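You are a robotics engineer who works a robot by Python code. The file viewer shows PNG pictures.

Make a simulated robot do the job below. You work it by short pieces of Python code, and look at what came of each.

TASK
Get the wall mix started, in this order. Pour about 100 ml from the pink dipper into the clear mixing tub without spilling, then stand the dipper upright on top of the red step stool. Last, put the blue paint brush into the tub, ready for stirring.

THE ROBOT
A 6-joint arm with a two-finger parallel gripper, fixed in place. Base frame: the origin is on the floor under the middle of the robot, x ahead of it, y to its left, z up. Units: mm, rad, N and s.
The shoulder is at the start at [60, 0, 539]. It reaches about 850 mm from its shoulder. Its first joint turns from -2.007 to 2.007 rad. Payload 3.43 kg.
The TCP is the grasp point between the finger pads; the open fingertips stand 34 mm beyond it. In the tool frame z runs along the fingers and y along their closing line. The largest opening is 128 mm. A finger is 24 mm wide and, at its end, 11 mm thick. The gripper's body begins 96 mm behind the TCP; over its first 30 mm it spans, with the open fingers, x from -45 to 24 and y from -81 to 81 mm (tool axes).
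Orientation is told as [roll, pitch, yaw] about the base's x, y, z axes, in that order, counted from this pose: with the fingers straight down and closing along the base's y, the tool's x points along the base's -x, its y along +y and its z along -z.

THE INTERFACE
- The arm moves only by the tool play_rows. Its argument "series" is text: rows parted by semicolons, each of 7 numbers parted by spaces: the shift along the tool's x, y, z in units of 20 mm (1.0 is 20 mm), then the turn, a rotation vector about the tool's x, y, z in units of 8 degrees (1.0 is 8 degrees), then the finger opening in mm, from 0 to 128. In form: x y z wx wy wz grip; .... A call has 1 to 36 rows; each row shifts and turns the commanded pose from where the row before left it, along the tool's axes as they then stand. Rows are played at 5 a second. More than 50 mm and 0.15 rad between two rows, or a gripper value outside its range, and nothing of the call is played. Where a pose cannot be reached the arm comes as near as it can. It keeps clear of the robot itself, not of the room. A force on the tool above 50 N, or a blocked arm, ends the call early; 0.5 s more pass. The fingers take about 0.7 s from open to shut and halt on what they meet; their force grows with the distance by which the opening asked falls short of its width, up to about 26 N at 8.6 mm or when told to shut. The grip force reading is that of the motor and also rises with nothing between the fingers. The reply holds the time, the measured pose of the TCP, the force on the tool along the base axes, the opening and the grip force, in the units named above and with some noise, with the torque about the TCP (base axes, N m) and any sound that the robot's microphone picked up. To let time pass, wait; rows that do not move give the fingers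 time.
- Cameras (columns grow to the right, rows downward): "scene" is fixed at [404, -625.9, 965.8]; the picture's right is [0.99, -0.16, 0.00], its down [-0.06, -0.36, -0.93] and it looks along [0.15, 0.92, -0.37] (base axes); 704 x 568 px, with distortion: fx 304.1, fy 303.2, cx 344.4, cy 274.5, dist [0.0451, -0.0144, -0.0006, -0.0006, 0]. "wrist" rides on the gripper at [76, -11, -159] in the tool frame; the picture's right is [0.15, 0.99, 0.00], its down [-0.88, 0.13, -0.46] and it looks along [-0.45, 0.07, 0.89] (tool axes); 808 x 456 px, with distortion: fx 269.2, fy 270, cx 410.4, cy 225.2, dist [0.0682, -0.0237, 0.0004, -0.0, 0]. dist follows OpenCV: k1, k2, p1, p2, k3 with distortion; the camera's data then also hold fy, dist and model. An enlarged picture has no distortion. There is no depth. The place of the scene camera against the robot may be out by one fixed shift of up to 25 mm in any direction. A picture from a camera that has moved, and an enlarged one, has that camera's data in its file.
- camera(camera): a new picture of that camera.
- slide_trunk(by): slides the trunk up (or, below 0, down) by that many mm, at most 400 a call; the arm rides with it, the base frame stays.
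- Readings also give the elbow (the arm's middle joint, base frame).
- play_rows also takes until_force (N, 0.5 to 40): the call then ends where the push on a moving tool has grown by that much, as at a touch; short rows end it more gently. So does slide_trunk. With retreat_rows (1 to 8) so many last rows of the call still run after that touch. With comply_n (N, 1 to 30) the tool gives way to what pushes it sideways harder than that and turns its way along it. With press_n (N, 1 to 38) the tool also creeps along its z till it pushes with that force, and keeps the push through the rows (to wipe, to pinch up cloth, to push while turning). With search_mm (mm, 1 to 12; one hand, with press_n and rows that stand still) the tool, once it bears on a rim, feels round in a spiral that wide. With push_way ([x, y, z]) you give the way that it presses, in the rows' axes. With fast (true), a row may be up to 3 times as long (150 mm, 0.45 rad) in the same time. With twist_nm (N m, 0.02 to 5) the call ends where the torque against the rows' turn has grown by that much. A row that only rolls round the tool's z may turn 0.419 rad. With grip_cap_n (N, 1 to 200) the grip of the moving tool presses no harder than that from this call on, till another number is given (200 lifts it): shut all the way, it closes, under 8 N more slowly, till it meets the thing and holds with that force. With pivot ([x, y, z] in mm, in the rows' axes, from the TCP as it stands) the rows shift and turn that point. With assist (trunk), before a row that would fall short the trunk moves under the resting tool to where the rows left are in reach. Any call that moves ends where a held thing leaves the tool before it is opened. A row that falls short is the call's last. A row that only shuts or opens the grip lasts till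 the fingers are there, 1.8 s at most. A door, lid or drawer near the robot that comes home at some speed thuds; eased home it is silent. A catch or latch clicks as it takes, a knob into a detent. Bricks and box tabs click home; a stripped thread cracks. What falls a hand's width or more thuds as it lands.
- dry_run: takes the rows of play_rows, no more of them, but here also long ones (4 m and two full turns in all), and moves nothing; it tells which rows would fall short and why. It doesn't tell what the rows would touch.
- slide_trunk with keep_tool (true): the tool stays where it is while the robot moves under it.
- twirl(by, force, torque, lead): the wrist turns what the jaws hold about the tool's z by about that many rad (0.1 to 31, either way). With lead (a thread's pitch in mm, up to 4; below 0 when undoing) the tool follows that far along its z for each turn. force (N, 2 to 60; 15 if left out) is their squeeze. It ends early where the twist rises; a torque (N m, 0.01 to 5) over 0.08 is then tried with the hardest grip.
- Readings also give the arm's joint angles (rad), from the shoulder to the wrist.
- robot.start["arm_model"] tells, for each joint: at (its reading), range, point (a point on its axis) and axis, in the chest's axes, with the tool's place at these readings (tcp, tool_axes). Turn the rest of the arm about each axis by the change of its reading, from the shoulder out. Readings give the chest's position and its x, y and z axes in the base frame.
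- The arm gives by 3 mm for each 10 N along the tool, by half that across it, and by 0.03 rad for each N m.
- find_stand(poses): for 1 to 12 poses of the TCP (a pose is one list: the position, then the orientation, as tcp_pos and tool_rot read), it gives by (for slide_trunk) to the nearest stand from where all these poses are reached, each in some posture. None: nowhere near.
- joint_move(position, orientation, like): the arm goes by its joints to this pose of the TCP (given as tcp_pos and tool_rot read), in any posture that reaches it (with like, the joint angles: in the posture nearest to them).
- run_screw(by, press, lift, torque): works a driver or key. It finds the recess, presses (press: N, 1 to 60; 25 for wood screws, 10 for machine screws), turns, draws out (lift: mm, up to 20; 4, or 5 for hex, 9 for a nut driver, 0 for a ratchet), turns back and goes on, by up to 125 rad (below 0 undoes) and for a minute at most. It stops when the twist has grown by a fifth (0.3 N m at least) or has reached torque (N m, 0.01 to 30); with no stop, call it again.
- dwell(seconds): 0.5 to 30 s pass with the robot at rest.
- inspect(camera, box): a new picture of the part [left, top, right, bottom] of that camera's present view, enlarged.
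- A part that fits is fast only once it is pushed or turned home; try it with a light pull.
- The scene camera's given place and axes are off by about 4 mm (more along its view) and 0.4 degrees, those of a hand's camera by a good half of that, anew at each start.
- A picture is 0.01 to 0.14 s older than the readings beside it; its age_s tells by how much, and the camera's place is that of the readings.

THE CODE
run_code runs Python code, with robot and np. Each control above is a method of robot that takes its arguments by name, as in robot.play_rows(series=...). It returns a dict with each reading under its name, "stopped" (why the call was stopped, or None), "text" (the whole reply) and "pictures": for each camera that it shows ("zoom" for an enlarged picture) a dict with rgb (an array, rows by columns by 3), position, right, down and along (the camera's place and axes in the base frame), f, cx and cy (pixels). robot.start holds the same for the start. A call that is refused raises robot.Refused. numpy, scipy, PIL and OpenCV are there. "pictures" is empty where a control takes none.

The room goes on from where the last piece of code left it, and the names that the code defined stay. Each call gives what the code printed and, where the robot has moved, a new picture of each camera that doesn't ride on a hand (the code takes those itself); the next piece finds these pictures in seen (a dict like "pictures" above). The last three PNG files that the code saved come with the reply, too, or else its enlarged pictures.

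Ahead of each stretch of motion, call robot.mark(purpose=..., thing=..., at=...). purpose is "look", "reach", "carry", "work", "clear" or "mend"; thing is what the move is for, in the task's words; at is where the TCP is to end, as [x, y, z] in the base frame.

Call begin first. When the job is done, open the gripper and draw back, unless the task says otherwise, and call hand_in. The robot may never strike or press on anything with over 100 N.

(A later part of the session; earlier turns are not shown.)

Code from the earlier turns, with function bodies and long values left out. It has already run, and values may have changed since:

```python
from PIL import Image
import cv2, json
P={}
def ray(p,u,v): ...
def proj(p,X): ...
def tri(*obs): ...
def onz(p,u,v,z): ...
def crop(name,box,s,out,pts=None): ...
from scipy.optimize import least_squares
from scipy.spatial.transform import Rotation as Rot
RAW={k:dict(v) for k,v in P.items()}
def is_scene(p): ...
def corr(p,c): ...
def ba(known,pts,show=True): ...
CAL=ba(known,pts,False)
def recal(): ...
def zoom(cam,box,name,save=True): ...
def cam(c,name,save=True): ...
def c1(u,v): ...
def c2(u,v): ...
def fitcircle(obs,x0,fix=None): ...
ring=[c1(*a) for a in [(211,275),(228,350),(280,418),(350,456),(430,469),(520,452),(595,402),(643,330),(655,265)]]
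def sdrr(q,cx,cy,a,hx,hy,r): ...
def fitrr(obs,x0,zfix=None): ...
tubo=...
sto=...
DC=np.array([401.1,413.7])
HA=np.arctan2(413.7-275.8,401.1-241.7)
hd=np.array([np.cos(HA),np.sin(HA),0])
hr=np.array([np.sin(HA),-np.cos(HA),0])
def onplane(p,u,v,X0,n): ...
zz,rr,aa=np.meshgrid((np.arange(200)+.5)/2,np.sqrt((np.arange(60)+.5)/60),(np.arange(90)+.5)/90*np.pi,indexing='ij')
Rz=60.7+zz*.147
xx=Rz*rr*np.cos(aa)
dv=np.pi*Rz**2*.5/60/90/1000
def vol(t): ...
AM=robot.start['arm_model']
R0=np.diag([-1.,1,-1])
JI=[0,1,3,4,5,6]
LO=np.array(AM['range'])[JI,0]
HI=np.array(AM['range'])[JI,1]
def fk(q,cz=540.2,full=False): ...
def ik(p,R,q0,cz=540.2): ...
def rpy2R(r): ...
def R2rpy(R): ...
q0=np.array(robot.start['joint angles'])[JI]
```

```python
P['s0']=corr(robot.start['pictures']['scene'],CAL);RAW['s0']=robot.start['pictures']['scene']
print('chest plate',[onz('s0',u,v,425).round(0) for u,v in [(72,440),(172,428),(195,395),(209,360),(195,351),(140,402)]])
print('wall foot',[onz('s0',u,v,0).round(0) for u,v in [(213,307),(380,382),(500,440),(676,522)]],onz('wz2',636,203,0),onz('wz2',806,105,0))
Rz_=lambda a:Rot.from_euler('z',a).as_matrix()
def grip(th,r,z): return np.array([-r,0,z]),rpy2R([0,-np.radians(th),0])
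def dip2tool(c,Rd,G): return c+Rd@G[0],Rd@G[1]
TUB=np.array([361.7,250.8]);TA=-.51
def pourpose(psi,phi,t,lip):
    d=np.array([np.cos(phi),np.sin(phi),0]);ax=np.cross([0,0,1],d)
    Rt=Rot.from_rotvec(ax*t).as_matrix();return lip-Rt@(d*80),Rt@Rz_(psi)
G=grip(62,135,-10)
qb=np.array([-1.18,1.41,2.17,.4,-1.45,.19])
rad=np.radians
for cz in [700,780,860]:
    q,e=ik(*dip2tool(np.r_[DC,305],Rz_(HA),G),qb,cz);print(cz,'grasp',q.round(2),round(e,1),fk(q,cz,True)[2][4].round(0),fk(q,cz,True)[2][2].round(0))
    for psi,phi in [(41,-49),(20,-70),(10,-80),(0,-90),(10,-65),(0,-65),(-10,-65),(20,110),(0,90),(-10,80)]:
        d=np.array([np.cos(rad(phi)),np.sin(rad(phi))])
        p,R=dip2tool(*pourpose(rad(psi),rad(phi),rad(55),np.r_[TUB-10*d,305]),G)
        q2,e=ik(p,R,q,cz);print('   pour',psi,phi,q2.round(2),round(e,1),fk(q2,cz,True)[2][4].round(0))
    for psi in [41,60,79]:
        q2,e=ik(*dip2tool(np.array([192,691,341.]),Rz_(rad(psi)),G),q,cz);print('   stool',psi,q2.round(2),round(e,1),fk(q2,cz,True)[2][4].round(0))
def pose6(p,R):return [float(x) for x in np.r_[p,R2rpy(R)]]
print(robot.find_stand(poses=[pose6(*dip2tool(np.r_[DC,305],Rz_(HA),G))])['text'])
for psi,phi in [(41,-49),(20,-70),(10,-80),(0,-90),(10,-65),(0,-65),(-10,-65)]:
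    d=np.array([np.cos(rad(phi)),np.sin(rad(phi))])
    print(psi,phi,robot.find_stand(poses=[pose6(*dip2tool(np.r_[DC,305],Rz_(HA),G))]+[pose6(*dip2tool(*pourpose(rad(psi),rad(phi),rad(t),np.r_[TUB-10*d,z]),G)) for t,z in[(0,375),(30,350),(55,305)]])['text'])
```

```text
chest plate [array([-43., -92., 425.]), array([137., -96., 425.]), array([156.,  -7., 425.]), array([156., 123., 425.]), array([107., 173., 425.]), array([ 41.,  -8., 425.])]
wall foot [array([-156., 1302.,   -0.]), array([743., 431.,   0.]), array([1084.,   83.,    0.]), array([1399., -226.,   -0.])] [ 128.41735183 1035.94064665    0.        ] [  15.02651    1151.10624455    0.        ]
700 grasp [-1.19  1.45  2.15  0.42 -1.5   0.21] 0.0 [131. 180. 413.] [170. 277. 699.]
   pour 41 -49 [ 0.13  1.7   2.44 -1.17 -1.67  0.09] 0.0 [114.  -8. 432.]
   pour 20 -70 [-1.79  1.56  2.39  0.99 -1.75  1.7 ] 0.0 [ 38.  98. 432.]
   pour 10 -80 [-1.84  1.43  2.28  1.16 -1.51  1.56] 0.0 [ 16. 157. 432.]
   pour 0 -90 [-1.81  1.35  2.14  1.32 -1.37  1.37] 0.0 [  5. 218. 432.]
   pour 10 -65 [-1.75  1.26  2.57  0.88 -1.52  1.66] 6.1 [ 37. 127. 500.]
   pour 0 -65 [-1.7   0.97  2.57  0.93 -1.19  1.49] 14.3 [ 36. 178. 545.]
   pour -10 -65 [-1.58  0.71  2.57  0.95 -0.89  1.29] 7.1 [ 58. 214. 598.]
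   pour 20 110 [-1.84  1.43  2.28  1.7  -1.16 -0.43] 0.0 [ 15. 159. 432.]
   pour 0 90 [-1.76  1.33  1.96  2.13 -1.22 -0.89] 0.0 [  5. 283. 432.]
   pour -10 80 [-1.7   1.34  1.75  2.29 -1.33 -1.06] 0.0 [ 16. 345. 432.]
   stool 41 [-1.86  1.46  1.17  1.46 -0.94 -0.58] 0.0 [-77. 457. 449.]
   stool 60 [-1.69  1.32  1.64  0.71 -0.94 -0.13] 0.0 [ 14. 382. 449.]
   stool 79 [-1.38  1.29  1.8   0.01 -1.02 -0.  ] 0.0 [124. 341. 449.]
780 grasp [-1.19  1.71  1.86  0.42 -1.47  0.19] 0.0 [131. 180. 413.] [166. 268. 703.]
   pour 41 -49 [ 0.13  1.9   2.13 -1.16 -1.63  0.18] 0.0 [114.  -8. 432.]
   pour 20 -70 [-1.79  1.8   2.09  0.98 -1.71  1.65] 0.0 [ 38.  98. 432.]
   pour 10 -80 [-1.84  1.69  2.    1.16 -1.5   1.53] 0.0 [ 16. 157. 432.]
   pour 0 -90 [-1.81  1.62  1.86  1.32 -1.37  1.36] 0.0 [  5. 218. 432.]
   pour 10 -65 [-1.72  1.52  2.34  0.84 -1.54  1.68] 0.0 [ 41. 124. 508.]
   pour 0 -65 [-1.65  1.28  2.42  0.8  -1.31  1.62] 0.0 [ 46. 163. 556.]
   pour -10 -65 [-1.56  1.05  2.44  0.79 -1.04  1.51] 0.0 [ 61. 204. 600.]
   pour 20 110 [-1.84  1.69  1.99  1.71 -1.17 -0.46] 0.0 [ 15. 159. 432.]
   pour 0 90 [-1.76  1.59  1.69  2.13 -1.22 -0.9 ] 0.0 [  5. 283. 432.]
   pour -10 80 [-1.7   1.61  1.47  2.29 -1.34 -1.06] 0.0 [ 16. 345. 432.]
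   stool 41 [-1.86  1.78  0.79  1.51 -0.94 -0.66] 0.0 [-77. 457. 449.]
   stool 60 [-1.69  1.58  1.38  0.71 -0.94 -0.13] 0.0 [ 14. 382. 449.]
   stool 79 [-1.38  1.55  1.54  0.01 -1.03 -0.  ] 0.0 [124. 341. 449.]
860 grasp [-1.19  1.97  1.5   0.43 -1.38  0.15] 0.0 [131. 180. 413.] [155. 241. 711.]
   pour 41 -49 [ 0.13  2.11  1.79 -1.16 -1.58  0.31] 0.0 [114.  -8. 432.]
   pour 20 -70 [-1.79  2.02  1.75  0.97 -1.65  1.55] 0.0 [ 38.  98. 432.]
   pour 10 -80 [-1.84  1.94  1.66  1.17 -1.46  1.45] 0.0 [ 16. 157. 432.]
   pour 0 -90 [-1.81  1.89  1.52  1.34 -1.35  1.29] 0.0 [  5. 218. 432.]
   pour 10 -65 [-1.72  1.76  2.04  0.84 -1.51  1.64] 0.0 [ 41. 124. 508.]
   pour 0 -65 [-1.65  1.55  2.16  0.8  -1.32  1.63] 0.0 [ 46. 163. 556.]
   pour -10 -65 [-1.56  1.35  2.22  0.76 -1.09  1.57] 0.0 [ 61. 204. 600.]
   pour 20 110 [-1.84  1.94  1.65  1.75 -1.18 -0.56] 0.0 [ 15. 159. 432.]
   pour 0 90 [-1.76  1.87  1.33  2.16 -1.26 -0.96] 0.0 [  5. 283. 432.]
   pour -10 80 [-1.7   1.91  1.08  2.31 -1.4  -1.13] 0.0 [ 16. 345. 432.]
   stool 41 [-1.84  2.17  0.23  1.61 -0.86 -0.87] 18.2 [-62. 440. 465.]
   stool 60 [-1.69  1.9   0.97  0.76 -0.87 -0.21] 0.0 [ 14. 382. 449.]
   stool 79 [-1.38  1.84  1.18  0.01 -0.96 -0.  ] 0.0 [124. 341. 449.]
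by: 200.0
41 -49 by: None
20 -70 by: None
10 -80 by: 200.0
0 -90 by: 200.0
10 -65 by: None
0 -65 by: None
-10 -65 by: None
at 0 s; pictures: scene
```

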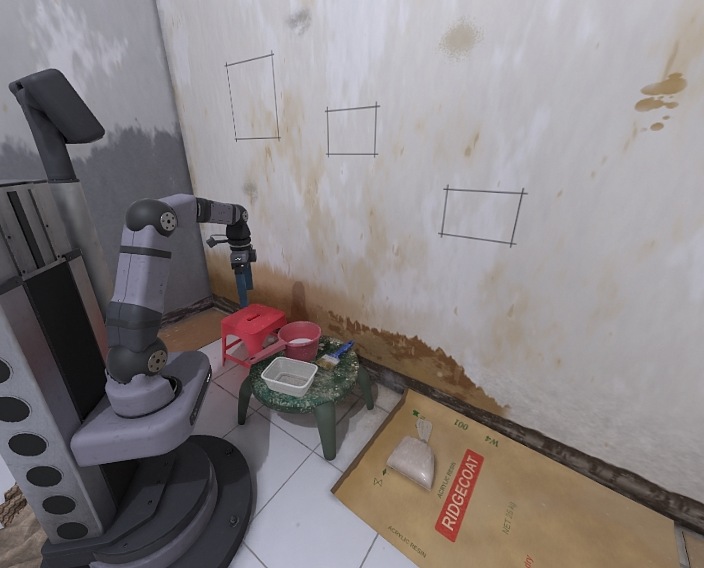

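```python
G=grip(62,138,-10)
C0=np.r_[DC,305]
pg,Rg=dip2tool(C0,Rz_(HA),G);print(pg,R2rpy(Rg))
ppre=pg+[0,0,60]
def pp(psi,phi,t,z,back=12):
    d=np.array([np.cos(rad(phi)),np.sin(rad(phi))]);return pourpose(rad(psi),rad(phi),rad(t),np.r_[TUB-back*d,z])
print(robot.find_stand(poses=[pose6(pg,Rg),pose6(ppre,Rg)])['text'])
for psi,phi in [(0,-90),(0,-80),(-10,-85),(-5,-85),(-15,-85),(-15,-75)]:
    L=[pose6(pg,Rg),pose6(ppre,Rg),pose6(*dip2tool(C0+[-8,-15,60],Rz_(rad(25)),G)),pose6(*dip2tool(C0+[-20,-45,75],Rz_(rad(12)),G))]+[pose6(*dip2tool(*pp(psi,phi,t,z),G)) for t,z in[(25,345),(45,315),(60,298)]]+[pose6(*dip2tool(np.array([192,691,z]),Rz_(rad(60)),G)) for z in(341,390)]
    print(psi,phi,robot.find_stand(poses=L)['text'])
# clearance dipper-tub
a=np.linspace(0,2*np.pi,120)
DS=np.vstack([np.c_[(78+z*.147)*np.cos(a),(78+z*.147)*np.sin(a),np.full_like(a,z)] for z in np.linspace(-104,0,27)]+[np.c_[84.5*np.cos(a),84.5*np.sin(a),np.full_like(a,z)] for z in(0,-8)]+[np.c_[r*np.cos(a),r*np.sin(a),np.full_like(a,-104)] for r in range(0,60,6)])
def rr_pts(c,ang,hx,hy,r,z):
    o=[]
    for k,(sx,sy) in enumerate([(1,1),(-1,1),(-1,-1),(1,-1)]):
        for t in np.linspace(k*np.pi/2,(k+1)*np.pi/2,8):o.append([sx*(hx-r)+r*np.cos(t),sy*(hy-r)+r*np.sin(t),0])
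    o=np.array(o+[o[0]]);o=np.vstack([np.linspace(o[i],o[i+1],max(2,int(np.linalg.norm(o[i+1]-o[i])/3)),endpoint=False) for i in range(len(o)-1)])
    return o@Rz_(ang).T+np.r_[c,z]
TR=rr_pts(TUB,TA,85,62,25.7,255.4)
from scipy.spatial import cKDTree
KT=cKDTree(TR)
def clr(c,Rd):X=DS@Rd.T+c;return KT.query(X)[0].min().round(1),X[:,2].min().round(0)
for t,z in [(0,375),(25,345),(40,320),(45,315),(45,305),(50,300),(55,300),(55,295),(60,295)]:print(t,z,clr(*pp(-5,-85,t,z)),pp(-5,-85,t,z)[0].round(0))
for cz in [760,800]:
    qs,e=ik(np.array([230.5,378.1,520.2]),R0,q0,cz);qp,e2=ik(ppre,Rg,qb,cz);print(qs.round(2),qp.round(2),e,e2)
    for s in np.linspace(0,1,9):
        p,R=fk(qs+(qp-qs)*s,cz);print(p.round(0),(p+34*R[:,2]).round(0))
```

```text
[296.73501634 323.41184914 295.        ] [-1.11022302e-16 -1.08210414e+00  7.13206314e-01]
by: None
0 -90 by: None
0 -80 by: None
-10 -85 by: None
-5 -85 by: None
-15 -85 by: None
-15 -75 by: None
0 375 (np.float64(15.6), np.float64(271.0)) [354. 342. 375.]
25 345 (np.float64(3.1), np.float64(258.0)) [354. 335. 379.]
40 320 (np.float64(3.4), np.float64(251.0)) [355. 324. 371.]
45 315 (np.float64(7.7), np.float64(254.0)) [356. 319. 372.]
45 305 (np.float64(0.7), np.float64(244.0)) [356. 319. 362.]
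50 300 (np.float64(3.3), np.float64(246.0)) [356. 314. 361.]
55 300 (np.float64(10.6), np.float64(255.0)) [357. 308. 366.]
55 295 (np.float64(6.4), np.float64(250.0)) [357. 308. 361.]
60 295 (np.float64(13.3), np.float64(258.0)) [357. 303. 364.]
[-1.15  0.6   1.86 -0.    0.68  1.15] [-1.2   1.46  2.16  0.43 -1.51  0.22] 1.9899740980485084e-13 3.23918431833927e-13
[230. 378. 520.] [230. 378. 486.]
[232. 402. 471.] [233. 406. 437.]
[237. 416. 428.] [240. 425. 396.]
[246. 421. 393.] [252. 433. 362.]
[258. 416. 366.] [267. 430. 337.]
[271. 402. 348.] [284. 418. 321.]
[283. 380. 340.] [300. 398. 316.]
[293. 353. 343.] [313. 372. 322.]
[297. 323. 355.] [319. 343. 339.]
[-1.15  0.7   1.85  0.    0.59  1.15] [-1.2   1.59  2.02  0.43 -1.5   0.21] 2.584771339283804e-13 2.188298968647381e-13
[230. 378. 520.] [230. 378. 486.]
[233. 401. 473.] [234. 405. 439.]
[238. 415. 432.] [242. 423. 399.]
[248. 419. 398.] [254. 431. 367.]
[259. 415. 372.] [269. 429. 342.]
[272. 401. 354.] [285. 417. 327.]
[284. 380. 345.] [301. 398. 321.]
[293. 354. 345.] [313. 372. 325.]
[297. 323. 355.] [319. 343. 339.]
at 0 s; pictures: scene
```

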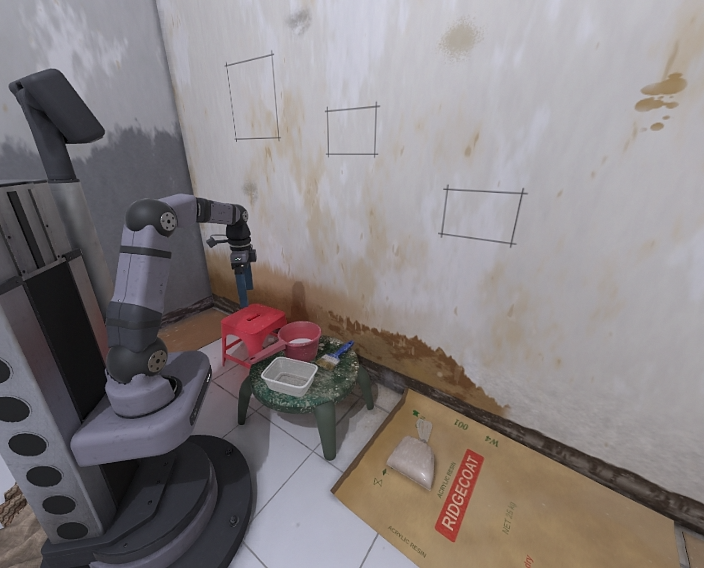

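```python
import time
def fs(L):
    r=robot.find_stand(poses=L);return r.get('by')
t0=time.time()
for th,r in [(45,128),(50,130),(55,133),(62,138)]:
    Gt=grip(th,r,-10)
    print(th,[fs([pose6(*dip2tool(C0+[0,0,dz],Rz_(HA),Gt))]) for dz in (0,20,40,60,80)],
      [fs([pose6(*dip2tool(C0+[0,0,dz],Rz_(rad(ps)),Gt))]) for ps,dz in ((35,40),(30,70),(20,70),(10,70))],
      [fs([pose6(*dip2tool(*pp(-5,-90,t,z),Gt))]) for t,z in ((0,375),(30,355),(57,305))],time.time()-t0)
```

```text
45 [0.0, 0.0, 0.0, 0.0, 0.0] [0.0, 0.0, 0.0, 0.0] [0.0, 0.0, 300.0] 1.5814499855041504
50 [-200.0, -200.0, -200.0, -100.0, -100.0] [0.0, 0.0, 0.0, 0.0] [0.0, 0.0, 200.0] 3.1533350944519043
55 [200.0, -200.0, -200.0, 300.0, 300.0] [100.0, 0.0, 0.0, 0.0] [0.0, 0.0, -200.0] 4.9104204177856445
62 [200.0, 200.0, 200.0, 300.0, 300.0] [-200.0, 0.0, 0.0, 0.0] [0.0, 0.0, 0.0] 6.6523425579071045
at 0 s; pictures: scene
```

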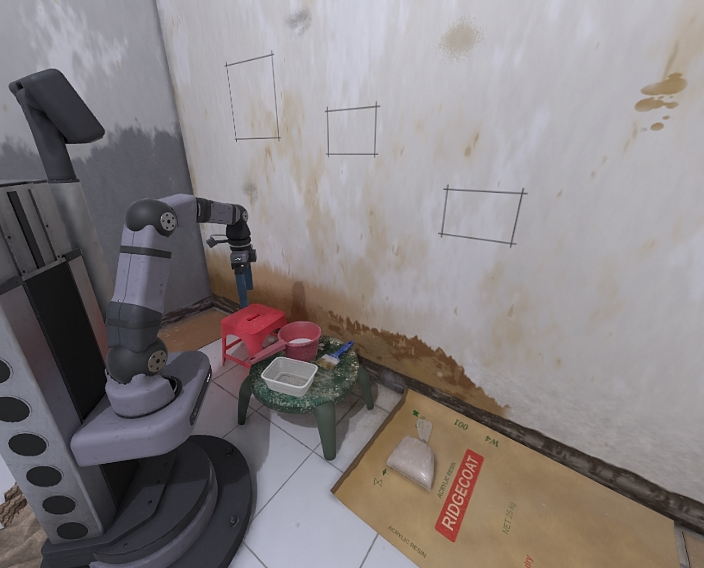

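```python
anchor=pose6(pg,Rg)
def ok(p,R,cz): return int(fs([anchor,pose6(p+[0,0,740-cz],R)])==200)
czs=[680,700,740,780,800,820,840]
for th,r in [(55,133),(60,137),(62,138)]:
    Gt=grip(th,r,-10);print(th,'grasp',[ok(*dip2tool(C0,Rz_(HA),Gt),cz) for cz in czs])
Gt=grip(60,137,-10)
for psi,phi in [(10,-80),(0,-90),(-10,-90),(-10,-100)]:
    for t,z in ((0,375),(30,355),(45,325),(58,305)):
        print(psi,phi,t,[ok(*dip2tool(*pp(psi,phi,t,z),Gt),cz) for cz in [720,750,780,810]])
```

```text
55 grasp [0, 1, 1, 1, 1, 1, 0]
60 grasp [0, 1, 1, 1, 1, 0, 0]
62 grasp [0, 1, 1, 1, 1, 0, 0]
10 -80 0 [1, 1, 1, 1]
10 -80 30 [1, 1, 1, 1]
10 -80 45 [0, 1, 1, 1]
10 -80 58 [0, 1, 1, 1]
0 -90 0 [1, 1, 1, 1]
0 -90 30 [1, 1, 1, 1]
0 -90 45 [1, 1, 1, 1]
0 -90 58 [1, 1, 1, 1]
-10 -90 0 [1, 1, 1, 1]
-10 -90 30 [1, 1, 1, 1]
-10 -90 45 [1, 1, 1, 1]
-10 -90 58 [1, 1, 1, 1]
-10 -100 0 [1, 1, 1, 1]
-10 -100 30 [1, 1, 1, 1]
-10 -100 45 [1, 1, 1, 1]
-10 -100 58 [1, 1, 1, 1]
at 0 s; pictures: scene
```

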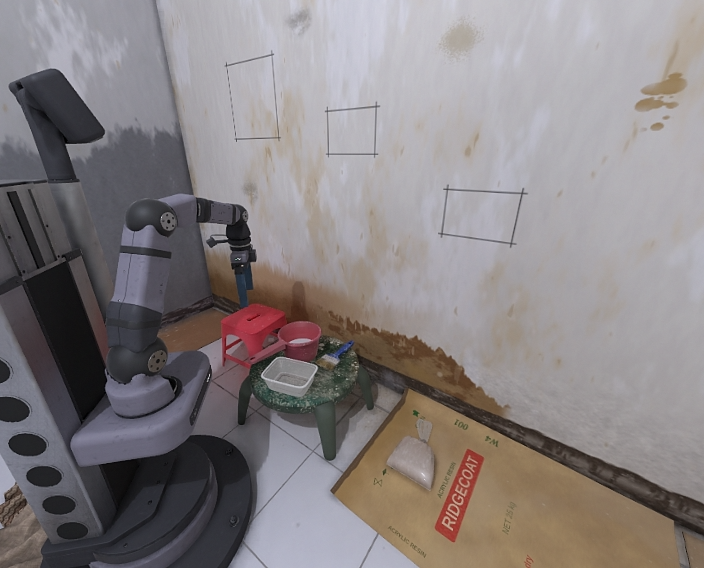

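```python
G=grip(60,137,-10);pg,Rg=dip2tool(C0,Rz_(HA),G)
ppre,Rpre=dip2tool(C0,Rz_(HA),grip(50,137,78))
print(ok(ppre,Rpre,780),ok(*dip2tool(C0,Rz_(HA),grip(56,137,35)),780),ok(*dip2tool(np.array([192,691,341.]),Rz_(rad(60)),G),780))
cz=780
qs,e=ik(np.array([230.5,378.1,520.2]),R0,q0,cz);qp,e2=ik(ppre,Rpre,qb,cz);print(qs.round(2),qp.round(2),e,e2)
FT=np.array([[x,y,34] for x in(-12,12) for y in(-75,75)])
for s in np.linspace(0,1,9):
    p,R=fk(qs+(qp-qs)*s,cz);print(p.round(0),(FT@R.T+p)[:,2].min().round(0))
```

```text
0 1 1
[-1.15  0.65  1.86  0.    0.63  1.15] [-1.14  1.25  2.25  0.34 -1.21  0.15] 5.920627836690882e-14 3.449338379165294e-13
[230. 378. 520.] 486.0
[233. 391. 482.] 440.0
[237. 399. 448.] 400.0
[244. 400. 421.] 368.0
[254. 395. 400.] 345.0
[265. 384. 385.] 331.0
[277. 367. 377.] 327.0
[288. 347. 376.] 334.0
[297. 324. 383.] 352.0
at 0 s; pictures: scene
```

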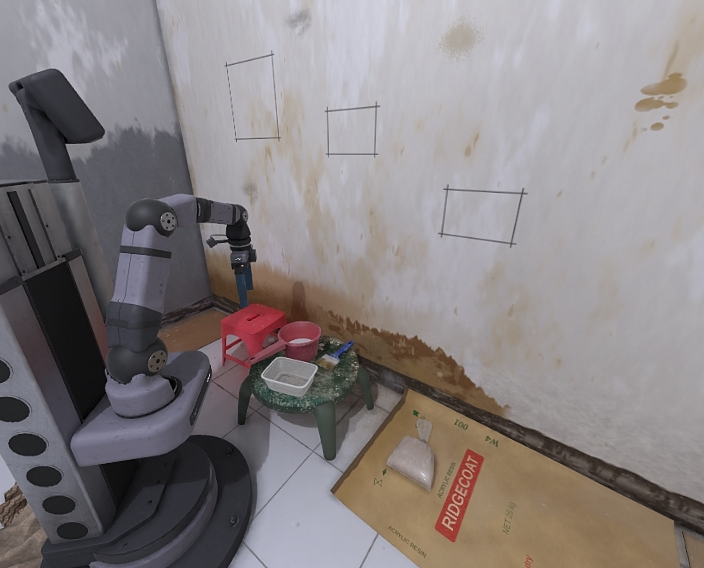

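```python
for th,r,z,dy in [(50,137,78,15),(50,137,78,25),(48,130,78,10),(45,137,78,0),(45,137,80,15),(50,137,70,0),(50,137,60,0),(55,137,50,0),(60,137,50,0),(60,137,60,0)]:
    p,R=dip2tool(C0+[0,dy,0],Rz_(HA),grip(th,r,z));print(th,r,z,dy,[ok(p,R,c) for c in (770,780,790)])
```

```text
50 137 78 15 [1, 1, 1]
50 137 78 25 [1, 1, 1]
48 130 78 10 [1, 1, 1]
45 137 78 0 [0, 0, 1]
45 137 80 15 [1, 1, 1]
50 137 70 0 [0, 0, 1]
50 137 60 0 [0, 1, 1]
55 137 50 0 [1, 1, 1]
60 137 50 0 [1, 1, 1]
60 137 60 0 [1, 1, 1]
at 0 s; pictures: scene
```

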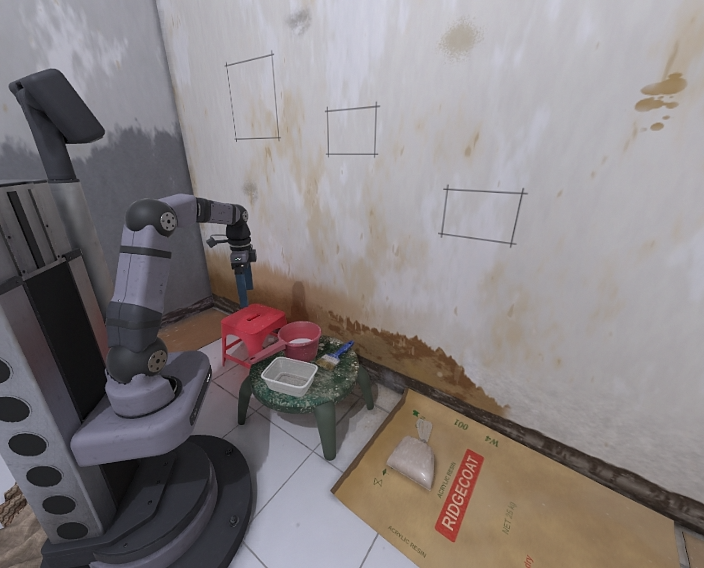

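```python
ppre,Rpre=dip2tool(C0+[0,15,0],Rz_(HA),grip(50,137,78))
qp,e2=ik(ppre,Rpre,qb,785)
robot.mark(purpose="reach",thing="pink dipper",at=[float(x) for x in pg])
r=robot.slide_trunk(by=245,keep_tool=True);print(r['text']);LAST=r
if r['stopped'] is None and r['chest position'][2]>770:
    like=[float(x) for x in np.insert(qp,2,0)]
    r=robot.joint_move(position=[float(x) for x in ppre],orientation=[float(x) for x in R2rpy(Rpre)],like=like);print(r['text']);LAST=r
    print(ppre,R2rpy(Rpre),qp)
cam('wrist','w1');zoom('scene',[190,270,370,420],'sz8')
```

```text
clock: 4.1
tcp_pos: [231.7, 377.7, 518.9]
tool_rot: [0.0, 0.0, 0.003]
contact_force: [-0.5, -0.7, -0.8]
ft_torque: [0.01, 0.0, -0.02]
gripper_width: 128.2
grasp_force: 0.2
joint angles: [-1.145, 0.663, 0.0, 1.857, 0.0, 0.621, 1.145]
elbow: [149.3, 193.2, 998.4]
trunk travel left (down, up): [-464.0, 526.0]
chest position: [-0.4, 0.6, 783.8]
chest axes: [[1.0, 0.0, 0.0], [0.0, 1.0, 0.0], [0.0, 0.0, 1.0]]
clock: 7.2
tcp_pos: [298.2, 338.5, 382.6]
tool_rot: [-0.009, -0.87, 0.721]
contact_force: [0.2, 0.4, -1.0]
ft_torque: [-0.01, 0.02, 0.0]
gripper_width: 128.2
grasp_force: 0.1
joint angles: [-1.166, 1.255, 0.0, 2.203, 0.375, -1.161, 0.141]
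elbow: [176.3, 271.6, 841.5]
trunk travel left (down, up): [-464.0, 526.0]
chest position: [-0.4, 0.7, 783.7]
chest axes: [[1.0, 0.0, 0.0], [0.0, 1.0, -0.0001], [0.0, 0.0001, 1.0]]
[297.49128434 339.0661111  383.        ] [-5.55111512e-17 -8.72664626e-01  7.13206314e-01] [-1.1623399   1.25474974  2.2002782   0.37107536 -1.16086666  0.14657526]
at 7 s; pictures: scene, w1.png, sz8.png
```

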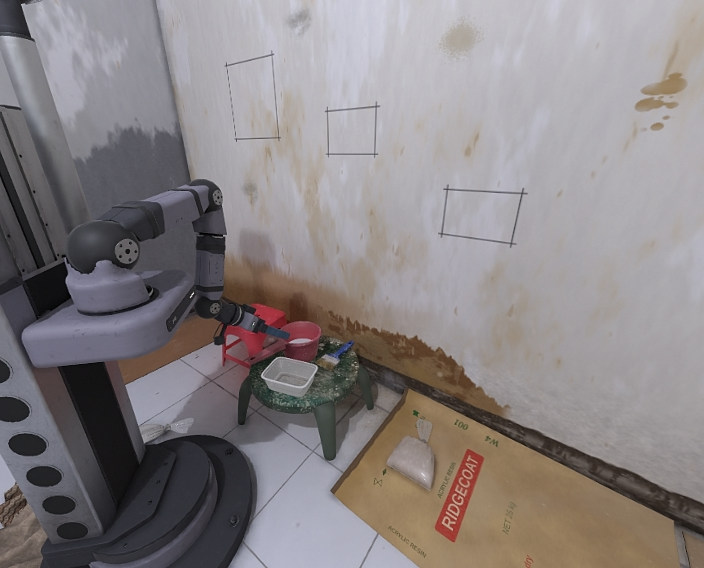

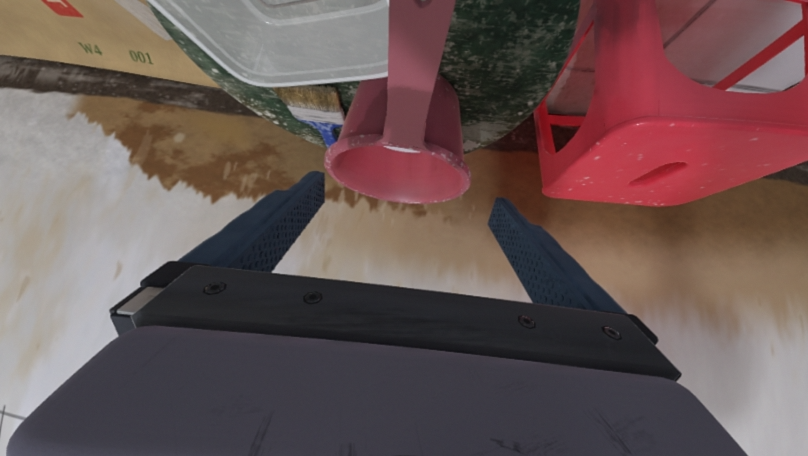

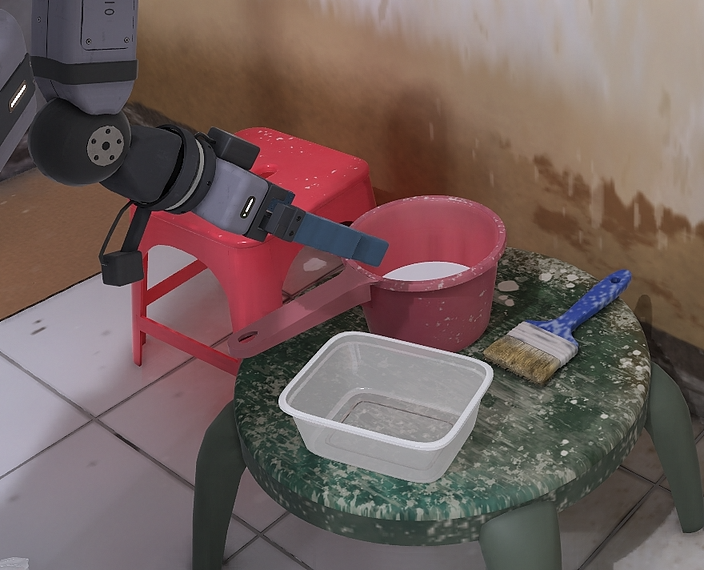

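```python
def circ(c,r,Rd=np.eye(3),dz=0,n=60):
    a=np.linspace(0,2*np.pi,n,endpoint=False);return np.c_[r*np.cos(a),r*np.sin(a),np.full(n,float(dz))]@Rd.T+c
def overlay(name,sets,out,s=2):
    a=cv2.resize(P[name]['rgb'],None,fx=s,fy=s,interpolation=cv2.INTER_CUBIC).copy()
    cols=[(0,255,0),(255,255,0),(0,255,255),(0,0,255),(255,128,0),(255,0,255)]
    for i,X in enumerate(sets):
        for u,v in proj(P[name],X):
            if abs(u)<5e3 and abs(v)<5e3:cv2.circle(a,(int((u+.5)*s),int((v+.5)*s)),2,cols[i%6],-1)
    Image.fromarray(a).save(out)
HP=np.array([[-r,l,-.7] for r in np.linspace(97.6,212,12) for l in(-14,14)])
zoom('wrist',[240,10,500,215],'wz6',False)
overlay('wz6',[circ(C0,75.5),circ(C0,84),HP@Rz_(HA).T+C0,TR,circ(C0,62,dz=-104)],'o.png')
zoom('wrist',[260,70,370,170],'wz7')
zoom('wrist',[530,80,808,230],'wz8')
```

```text
at 7 s; pictures: o.png, wz7.png, wz8.png
```

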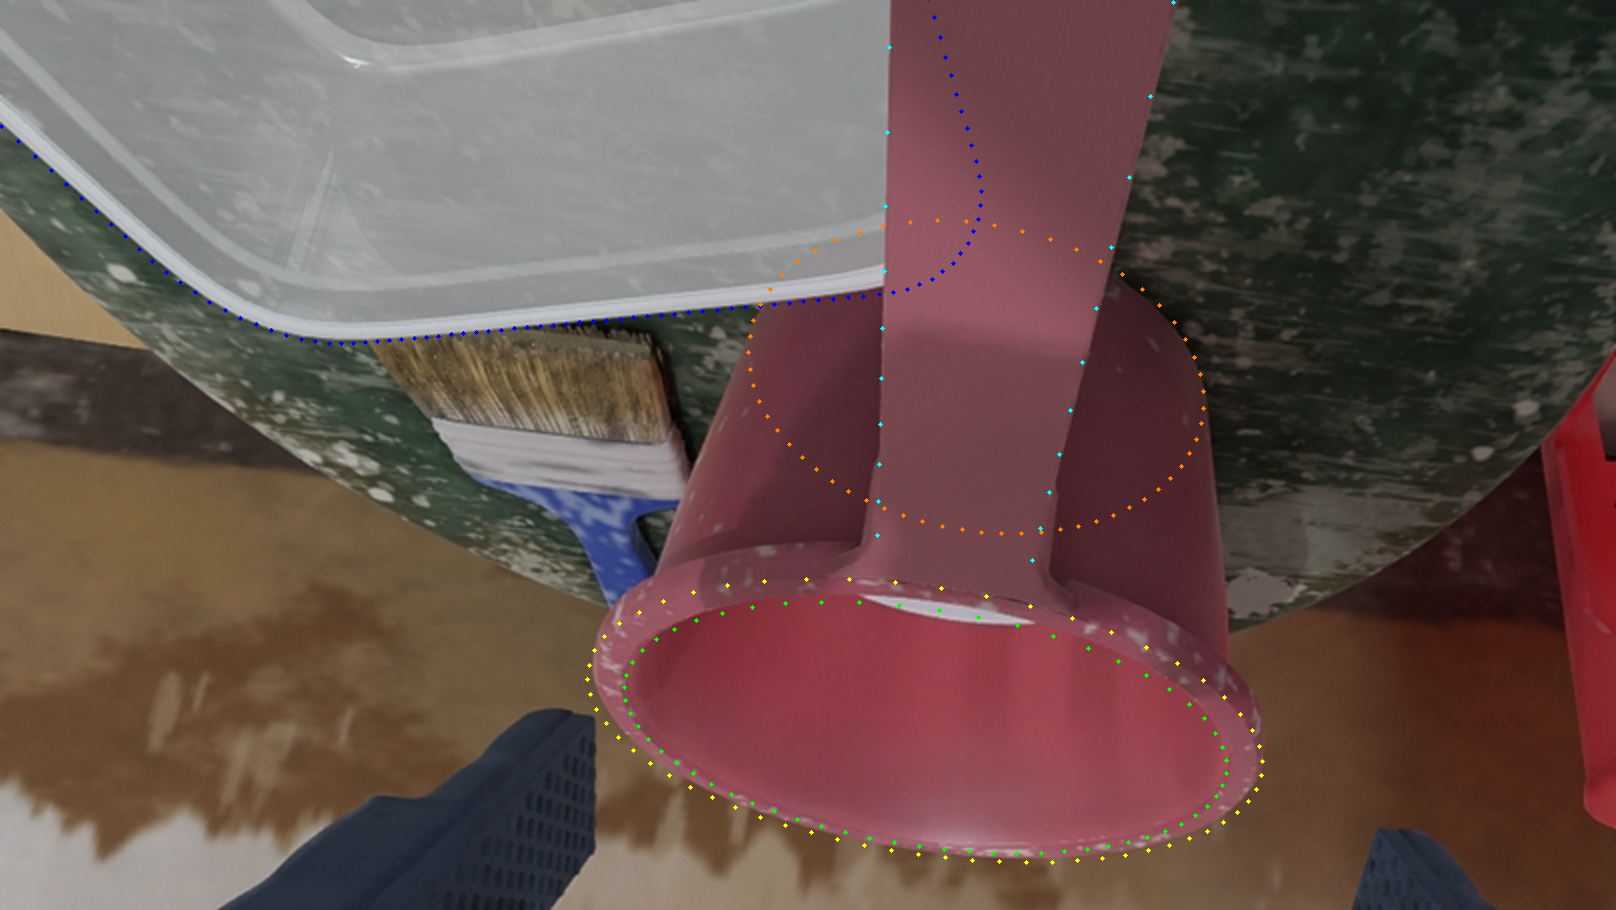

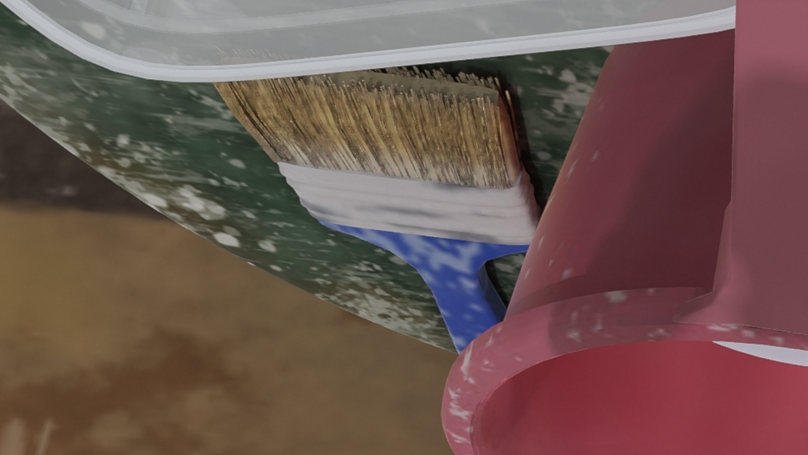

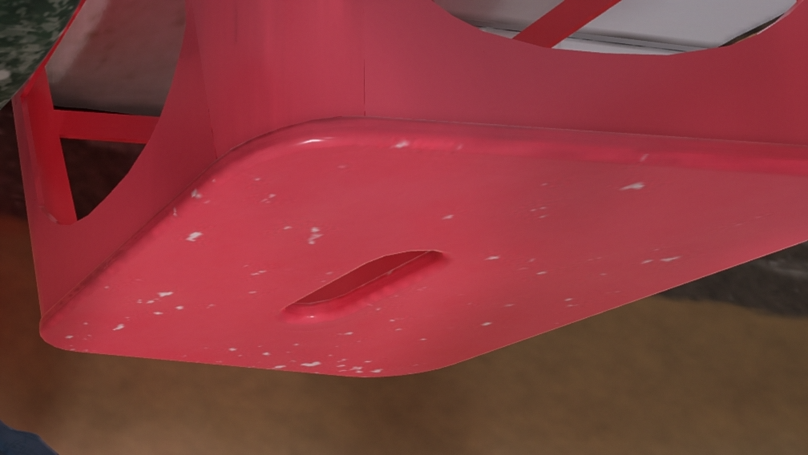

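```python
from scipy.spatial.transform import Slerp
from scipy.interpolate import PchipInterpolator, CubicSpline
CMD=(ppre.copy(),Rpre.copy())
def rows_for(path,start=None):
    p,R=start or CMD;out=[]
    for p2,R2,g in path:
        d=R.T@(p2-p)/20;w=np.degrees(Rot.from_matrix(R.T@R2).as_rotvec())/8
        out.append(' '.join('%.4f'%x for x in np.r_[d,w])+' %.1f'%g);p,R=p2,R2
    return '; '.join(out)
def meas(r=None):
    r=r or LAST;return np.array(r['tcp_pos']),rpy2R(r['tool_rot'])
def play(path,show=True,**k):
    global CMD,LAST
    r=robot.play_rows(series=rows_for(path),**k);LAST=r
    CMD=(path[-1][0].copy(),path[-1][1].copy()) if r['stopped'] is None else meas(r)
    p,R=meas(r)
    if show:print(r['text'],'\n err',(p-path[-1][0]).round(1),np.degrees(Rot.from_matrix(R@path[-1][1].T).as_rotvec()).round(2))
    return r
def dry(path,start=None):
    r=robot.dry_run(series=rows_for(path,start));print('DRY',r['text']);return r
def ease(n):s=np.arange(1,n+1)/n;return s*s*(3-2*s)
def rint(A,B,s):return Rot.from_rotvec(Rot.from_matrix(B@A.T).as_rotvec()*s).as_matrix()@A
def line(a,b,n,g0,g1):return [(a[0]+(b[0]-a[0])*s,rint(a[1],b[1],s),g0+(g1-g0)*s) for s in ease(n)]
C0=np.array([400.8,413.9,304.3])
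G=grip(60,137,-10.5);pg,Rg=dip2tool(C0,Rz_(HA),G)
path=[]
for s in ease(9):
    sx=1-(1-s)**2
    path.append((ppre+(pg-ppre)*[sx,sx,s],rint(Rpre,Rg,s),128-76*s))
d=dry(path);print({k:v for k,v in d.items() if k!='pictures'})
```

```text
DRY every row is in reach
{'stopped': None, 'text': 'every row is in reach', 'every row is in reach': ''}
at 7 s; pictures: scene
```

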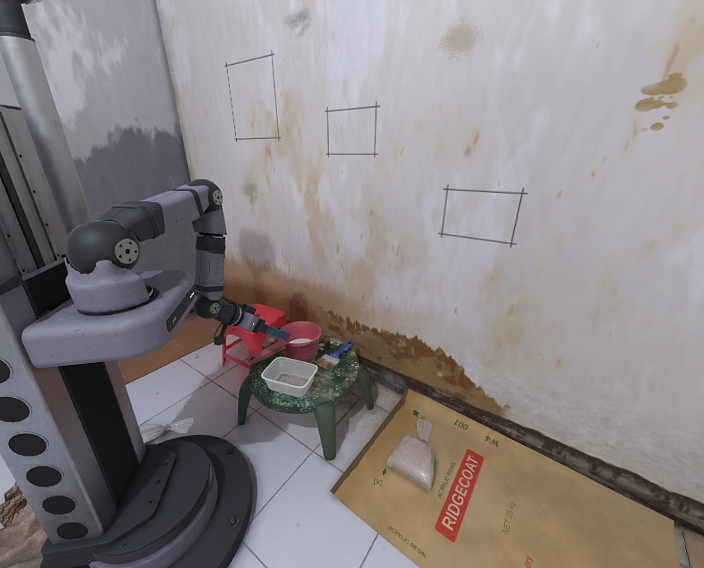

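```python
def dR(psi,t):return Rz_(rad(psi))@Rot.from_euler('x',rad(t)).as_matrix()
def pc(t,z):return pp(0,-90,t,z,17)[0]
keys=[(C0,np.degrees(HA),0),(C0+[0,0,25],np.degrees(HA),0),(np.array([392,398,358.]),32,0),(np.array([380,376,381.]),19,3),(np.array([367,355,393.]),6,13),(pc(24,361),1,24),(pc(35,341),0,35),(pc(45,322),0,45),(pc(50,312),0,50),(pc(55,303),0,55),(pc(59,299),0,59)]
for c,ps,t in keys:print(c.round(0),ps,t,clr(c,dR(ps,t)))
k2=[(pc(45,322),0,45),(pc(24,361),1,24),(np.array([350,400,400.]),14,5),(np.array([300,520,395.]),35,0),(np.array([230,640,385.]),53,0),(np.array([192,691,370.]),60,0),(np.array([192,691,338.]),60,0)]
d=dry(path+[(*dip2tool(c,dR(ps,t),G),0) for c,ps,t in keys+k2])
q=qp
for c,ps,t in keys+k2:
    q,e=ik(*dip2tool(c,dR(ps,t),G),q,784);print(q.round(2),round(e,1))
```

```text
[401. 414. 304.] 40.863711726149134 0 (np.float64(28.4), np.float64(200.0))
[401. 414. 329.] 40.863711726149134 0 (np.float64(32.0), np.float64(225.0))
[392. 398. 358.] 32 0 (np.float64(18.2), np.float64(254.0))
[380. 376. 381.] 19 3 (np.float64(18.9), np.float64(274.0))
[367. 355. 393.] 6 13 (np.float64(22.2), np.float64(278.0))
[362. 341. 394.] 1 24 (np.float64(17.8), np.float64(273.0))
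[362. 333. 387.] 0 35 (np.float64(15.8), np.float64(266.0))
[362. 324. 379.] 0 45 (np.float64(18.9), np.float64(261.0))
[362. 319. 373.] 0 50 (np.float64(18.3), np.float64(258.0))
[362. 314. 369.] 0 55 (np.float64(17.8), np.float64(258.0))
[362. 309. 368.] 0 59 (np.float64(19.5), np.float64(260.0))
DRY every row is in reach
[-1.19  1.7   1.86  0.41 -1.43  0.19] 0.0
[-1.19  1.62  1.96  0.41 -1.45  0.2 ] 0.0
[-1.42  1.51  2.03  0.74 -1.33  0.31] 0.0
[-1.62  1.4   1.99  1.13 -1.14  0.33] 0.0
[-1.71  1.36  1.9   1.41 -1.08  0.4 ] 0.0
[-1.75  1.39  1.89  1.43 -1.11  0.62] 0.0
[-1.76  1.45  1.89  1.36 -1.18  0.9 ] 0.0
[-1.78  1.53  1.89  1.3  -1.27  1.14] 0.0
[-1.79  1.58  1.87  1.29 -1.32  1.26] 0.0
[-1.8   1.63  1.86  1.28 -1.37  1.37] 0.0
[-1.81  1.66  1.85  1.28 -1.4   1.45] 0.0
[-1.78  1.53  1.89  1.3  -1.27  1.14] 0.0
[-1.75  1.39  1.89  1.43 -1.11  0.62] 0.0
[-1.74  1.33  1.88  1.4  -1.06  0.18] 0.0
[-1.73  1.35  1.83  1.1  -1.06  0.04] 0.0
[-1.69  1.4   1.65  0.8  -0.99 -0.07] 0.0
[-1.69  1.47  1.49  0.72 -0.91 -0.13] 0.0
[-1.69  1.58  1.37  0.72 -0.9  -0.14] 0.0
at 7 s; pictures: scene
```

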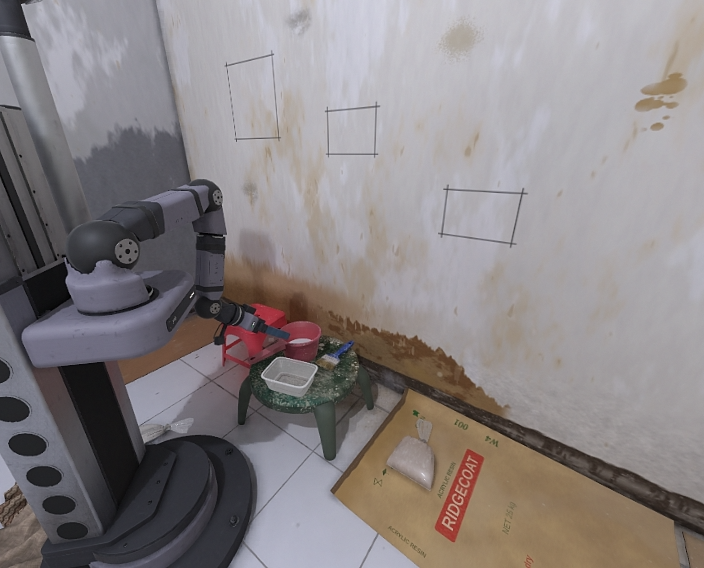

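```python
robot.mark(purpose="reach",thing="pink dipper",at=[float(x) for x in pg])
r=play(path+[path[-1]]*3);TARE=r
cam('wrist','w2');zoom('scene',[225,305,335,395],'sz9')
```

```text
clock: 9.7
tcp_pos: [296.2, 323.8, 293.6]
tool_rot: [-0.007, -1.043, 0.719]
contact_force: [-1.5, -0.1, -0.1]
mean force: [-0.01, 0.12, -0.19]
ft_torque: [-0.01, 0.0, 0.04]
gripper_width: 52.0
grasp_force: 0.0
joint angles: [-1.192, 1.703, 0.0, 1.864, 0.415, -1.429, 0.19]
elbow: [167.6, 267.7, 713.1]
joints allow a turn about the tool's z of: [2.793, -3.142]
trunk travel left (down, up): [-464.0, 526.0]
chest position: [-0.4, 0.6, 783.7]
chest axes: [[1.0, 0.0, 0.0], [0.0, 1.0, 0.0], [0.0, 0.0, 1.0]] 
 err [-1.  -0.5 -0.2] [-0.31  0.05 -0.01]
at 10 s; pictures: scene, w2.png, sz9.png
```

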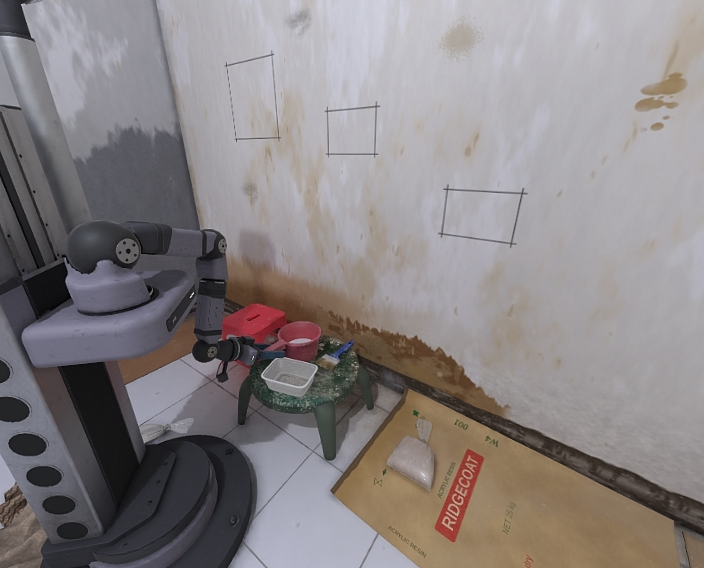

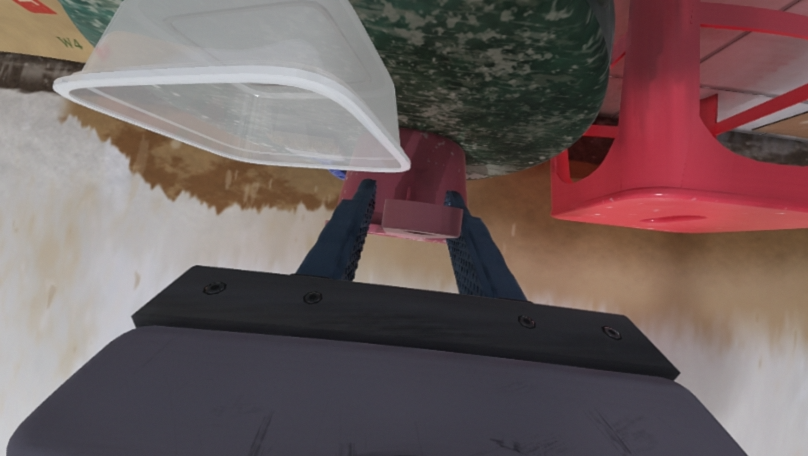

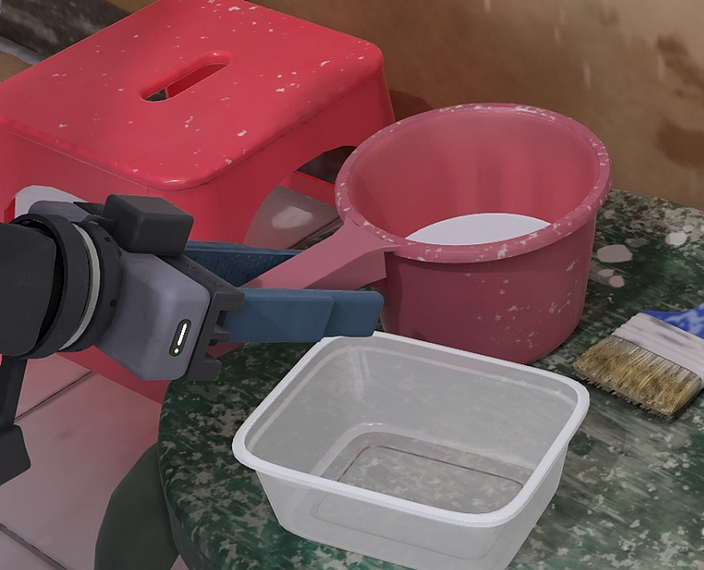

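```python
r=play([(pg,Rg,g) for g in (42,33,25,12,0)])
GRM=meas()
zoom('wrist',[320,110,500,250],'wg0');zoom('scene',[245,305,335,385],'sg0',False)
robot.mark(purpose="carry",thing="pink dipper",at=[float(x) for x in dip2tool(pc(35,341),dR(0,35),G)[0]])
if 20<r['gripper_width']<34:
    r=play(line((pg,Rg),(pg+[0,0,22],Rg),5,0,0))
zoom('wrist',[320,110,500,250],'wg1');zoom('scene',[245,305,335,385],'sg1')
```

```text
clock: 11.7
tcp_pos: [296.3, 323.7, 293.6]
tool_rot: [-0.004, -1.044, 0.72]
contact_force: [0.1, -0.7, -0.2]
mean force: [0.06, 0.1, 0.01]
ft_torque: [0.11, -0.1, -0.06]
gripper_width: 28.9
grasp_force: 25.8
joint angles: [-1.192, 1.703, 0.0, 1.864, 0.415, -1.429, 0.19]
elbow: [167.6, 267.7, 713.1]
joints allow a turn about the tool's z of: [2.793, -3.142]
trunk travel left (down, up): [-464.0, 526.0]
chest position: [-0.4, 0.6, 783.7]
chest axes: [[1.0, 0.0, 0.0], [0.0, 1.0, 0.0], [0.0, 0.0, 1.0]] 
 err [-0.9 -0.6 -0.2] [-0.21  0.06  0.19]
clock: 13.9
tcp_pos: [299.4, 326.2, 316.5]
tool_rot: [-0.003, -1.043, 0.718]
contact_force: [-0.6, 0.1, -4.7]
ft_torque: [-0.4, 0.44, 0.01]
gripper_width: 28.9
grasp_force: 25.6
joint angles: [-1.187, 1.632, 0.0, 1.95, 0.408, -1.443, 0.195]
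elbow: [169.0, 274.8, 730.8]
joints allow a turn about the tool's z of: [2.793, -3.142]
trunk travel left (down, up): [-464.0, 526.0]
chest position: [-0.2, 0.8, 783.7]
chest axes: [[1.0, 0.0, -0.0003], [0.0, 1.0, -0.0003], [0.0003, 0.0003, 1.0]] 
 err [2.2 1.9 0.7] [-0.22  0.12  0.13]
at 14 s; pictures: scene, wg0.png, wg1.png, sg1.png
```

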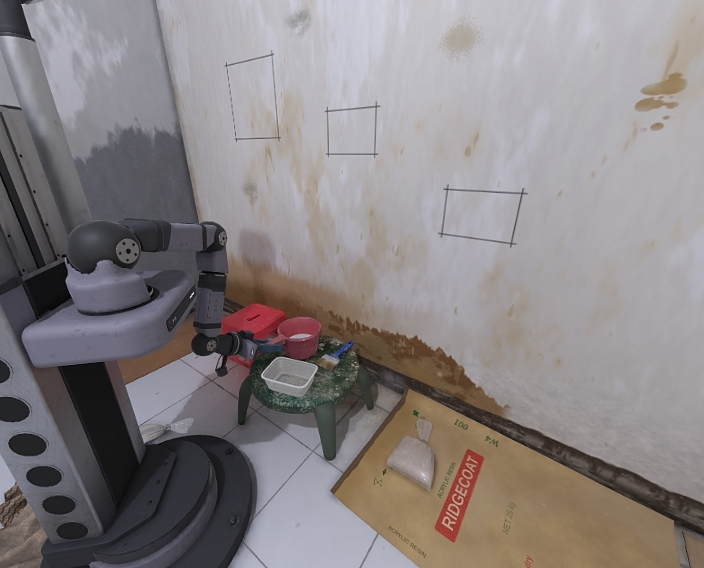

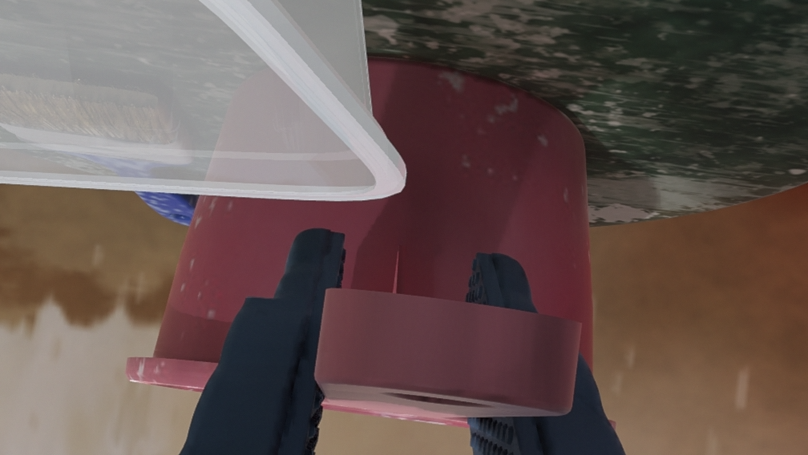

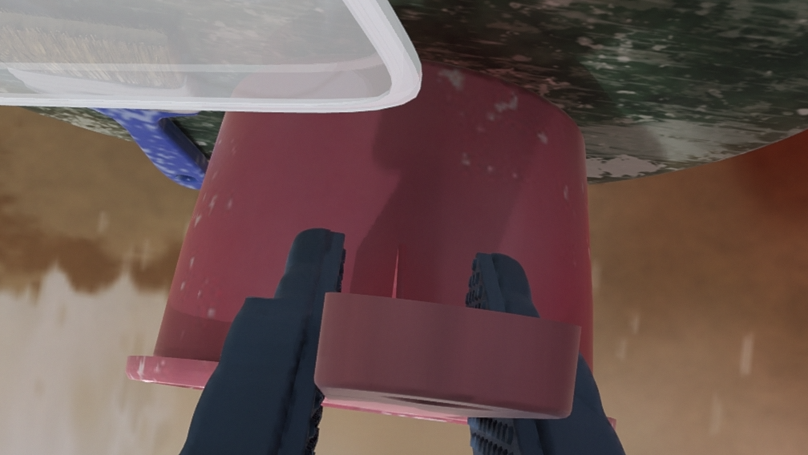

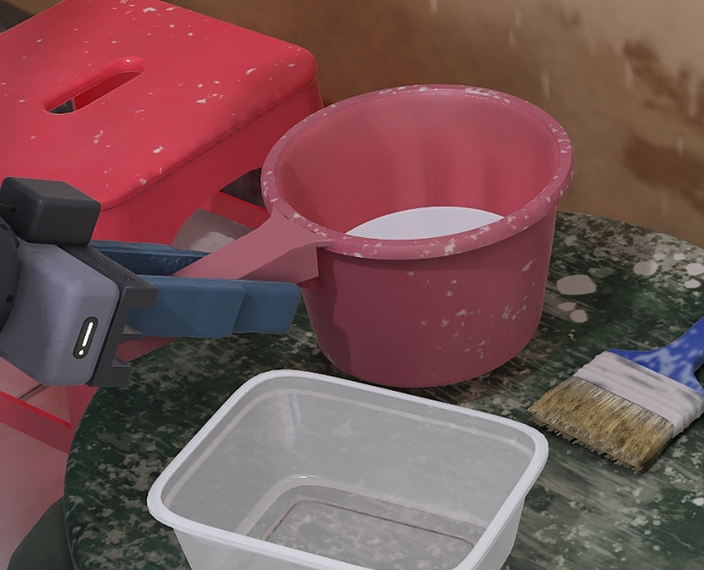

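```python
def dpath(keys,n,g=0):
    A=np.array([np.r_[c,ps,t] for c,ps,t in keys]);w=np.array([1,1,1,2.5,2.0])
    u=np.r_[0,np.cumsum(np.linalg.norm(np.diff(A,axis=0)*w,axis=1))];f=PchipInterpolator(u/u[-1],A)
    S=f(ease(n));return [(*dip2tool(a[:3],dR(a[3],a[4]),G),g) for a in S],S
keys[1]=(C0+[0,0,22],np.degrees(HA),0)
path,S=dpath(keys[1:7],20);print([clr(a[:3],dR(a[3],a[4]))[0] for a in S])
if 'every row' in dry(path)['text']:
    r=play(path)
    W0=robot.dwell(seconds=3);print(W0['text']);LAST=W0
zoom('wrist',[320,110,500,250],'wg2');cam('wrist','w3');zoom('scene',[240,300,340,400],'sg2')
```

```text
[np.float64(31.2), np.float64(30.2), np.float64(28.5), np.float64(26.0), np.float64(22.9), np.float64(18.8), np.float64(14.2), np.float64(13.3), np.float64(16.7), np.float64(20.0), np.float64(22.3), np.float64(23.1), np.float64(22.2), np.float64(20.1), np.float64(18.3), np.float64(17.2), np.float64(15.8), np.float64(15.3), np.float64(15.5), np.float64(15.8)]
DRY every row is in reach
clock: 18.1
tcp_pos: [226.0, 339.9, 377.7]
tool_rot: [0.942, -0.79, -0.776]
contact_force: [0.7, 0.0, -4.6]
ft_torque: [-0.05, 0.57, 0.01]
gripper_width: 28.9
grasp_force: 26.4
joint angles: [-1.763, 1.447, 0.0, 1.897, 1.358, -1.178, 0.894]
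elbow: [3.8, 294.0, 785.6]
joints allow a turn about the tool's z of: [2.094, -3.84]
trunk travel left (down, up): [-464.0, 526.0]
chest position: [-0.2, 0.8, 783.7]
chest axes: [[1.0, 0.0, -0.0003], [0.0, 1.0, -0.0002], [0.0003, 0.0002, 1.0]] 
 err [ 1.3  0.5 -0.6] [-0.3   0.19 -0.  ]
clock: 21.1
tcp_pos: [225.7, 340.2, 377.4]
tool_rot: [0.947, -0.785, -0.78]
contact_force: [0.7, 0.0, -4.3]
mean force: [-0.02, 0.11, -4.39]
ft_torque: [-0.1, 0.56, 0.01]
gripper_width: 28.9
grasp_force: 26.0
joint angles: [-1.765, 1.449, 0.0, 1.894, 1.36, -1.18, 0.895]
elbow: [3.0, 293.5, 784.8]
trunk travel left (down, up): [-464.0, 526.0]
chest position: [-0.2, 0.8, 783.7]
chest axes: [[1.0, 0.0, -0.0003], [0.0, 1.0, -0.0003], [0.0003, 0.0003, 1.0]]
at 21 s; pictures: scene, wg2.png, w3.png, sg2.png
```

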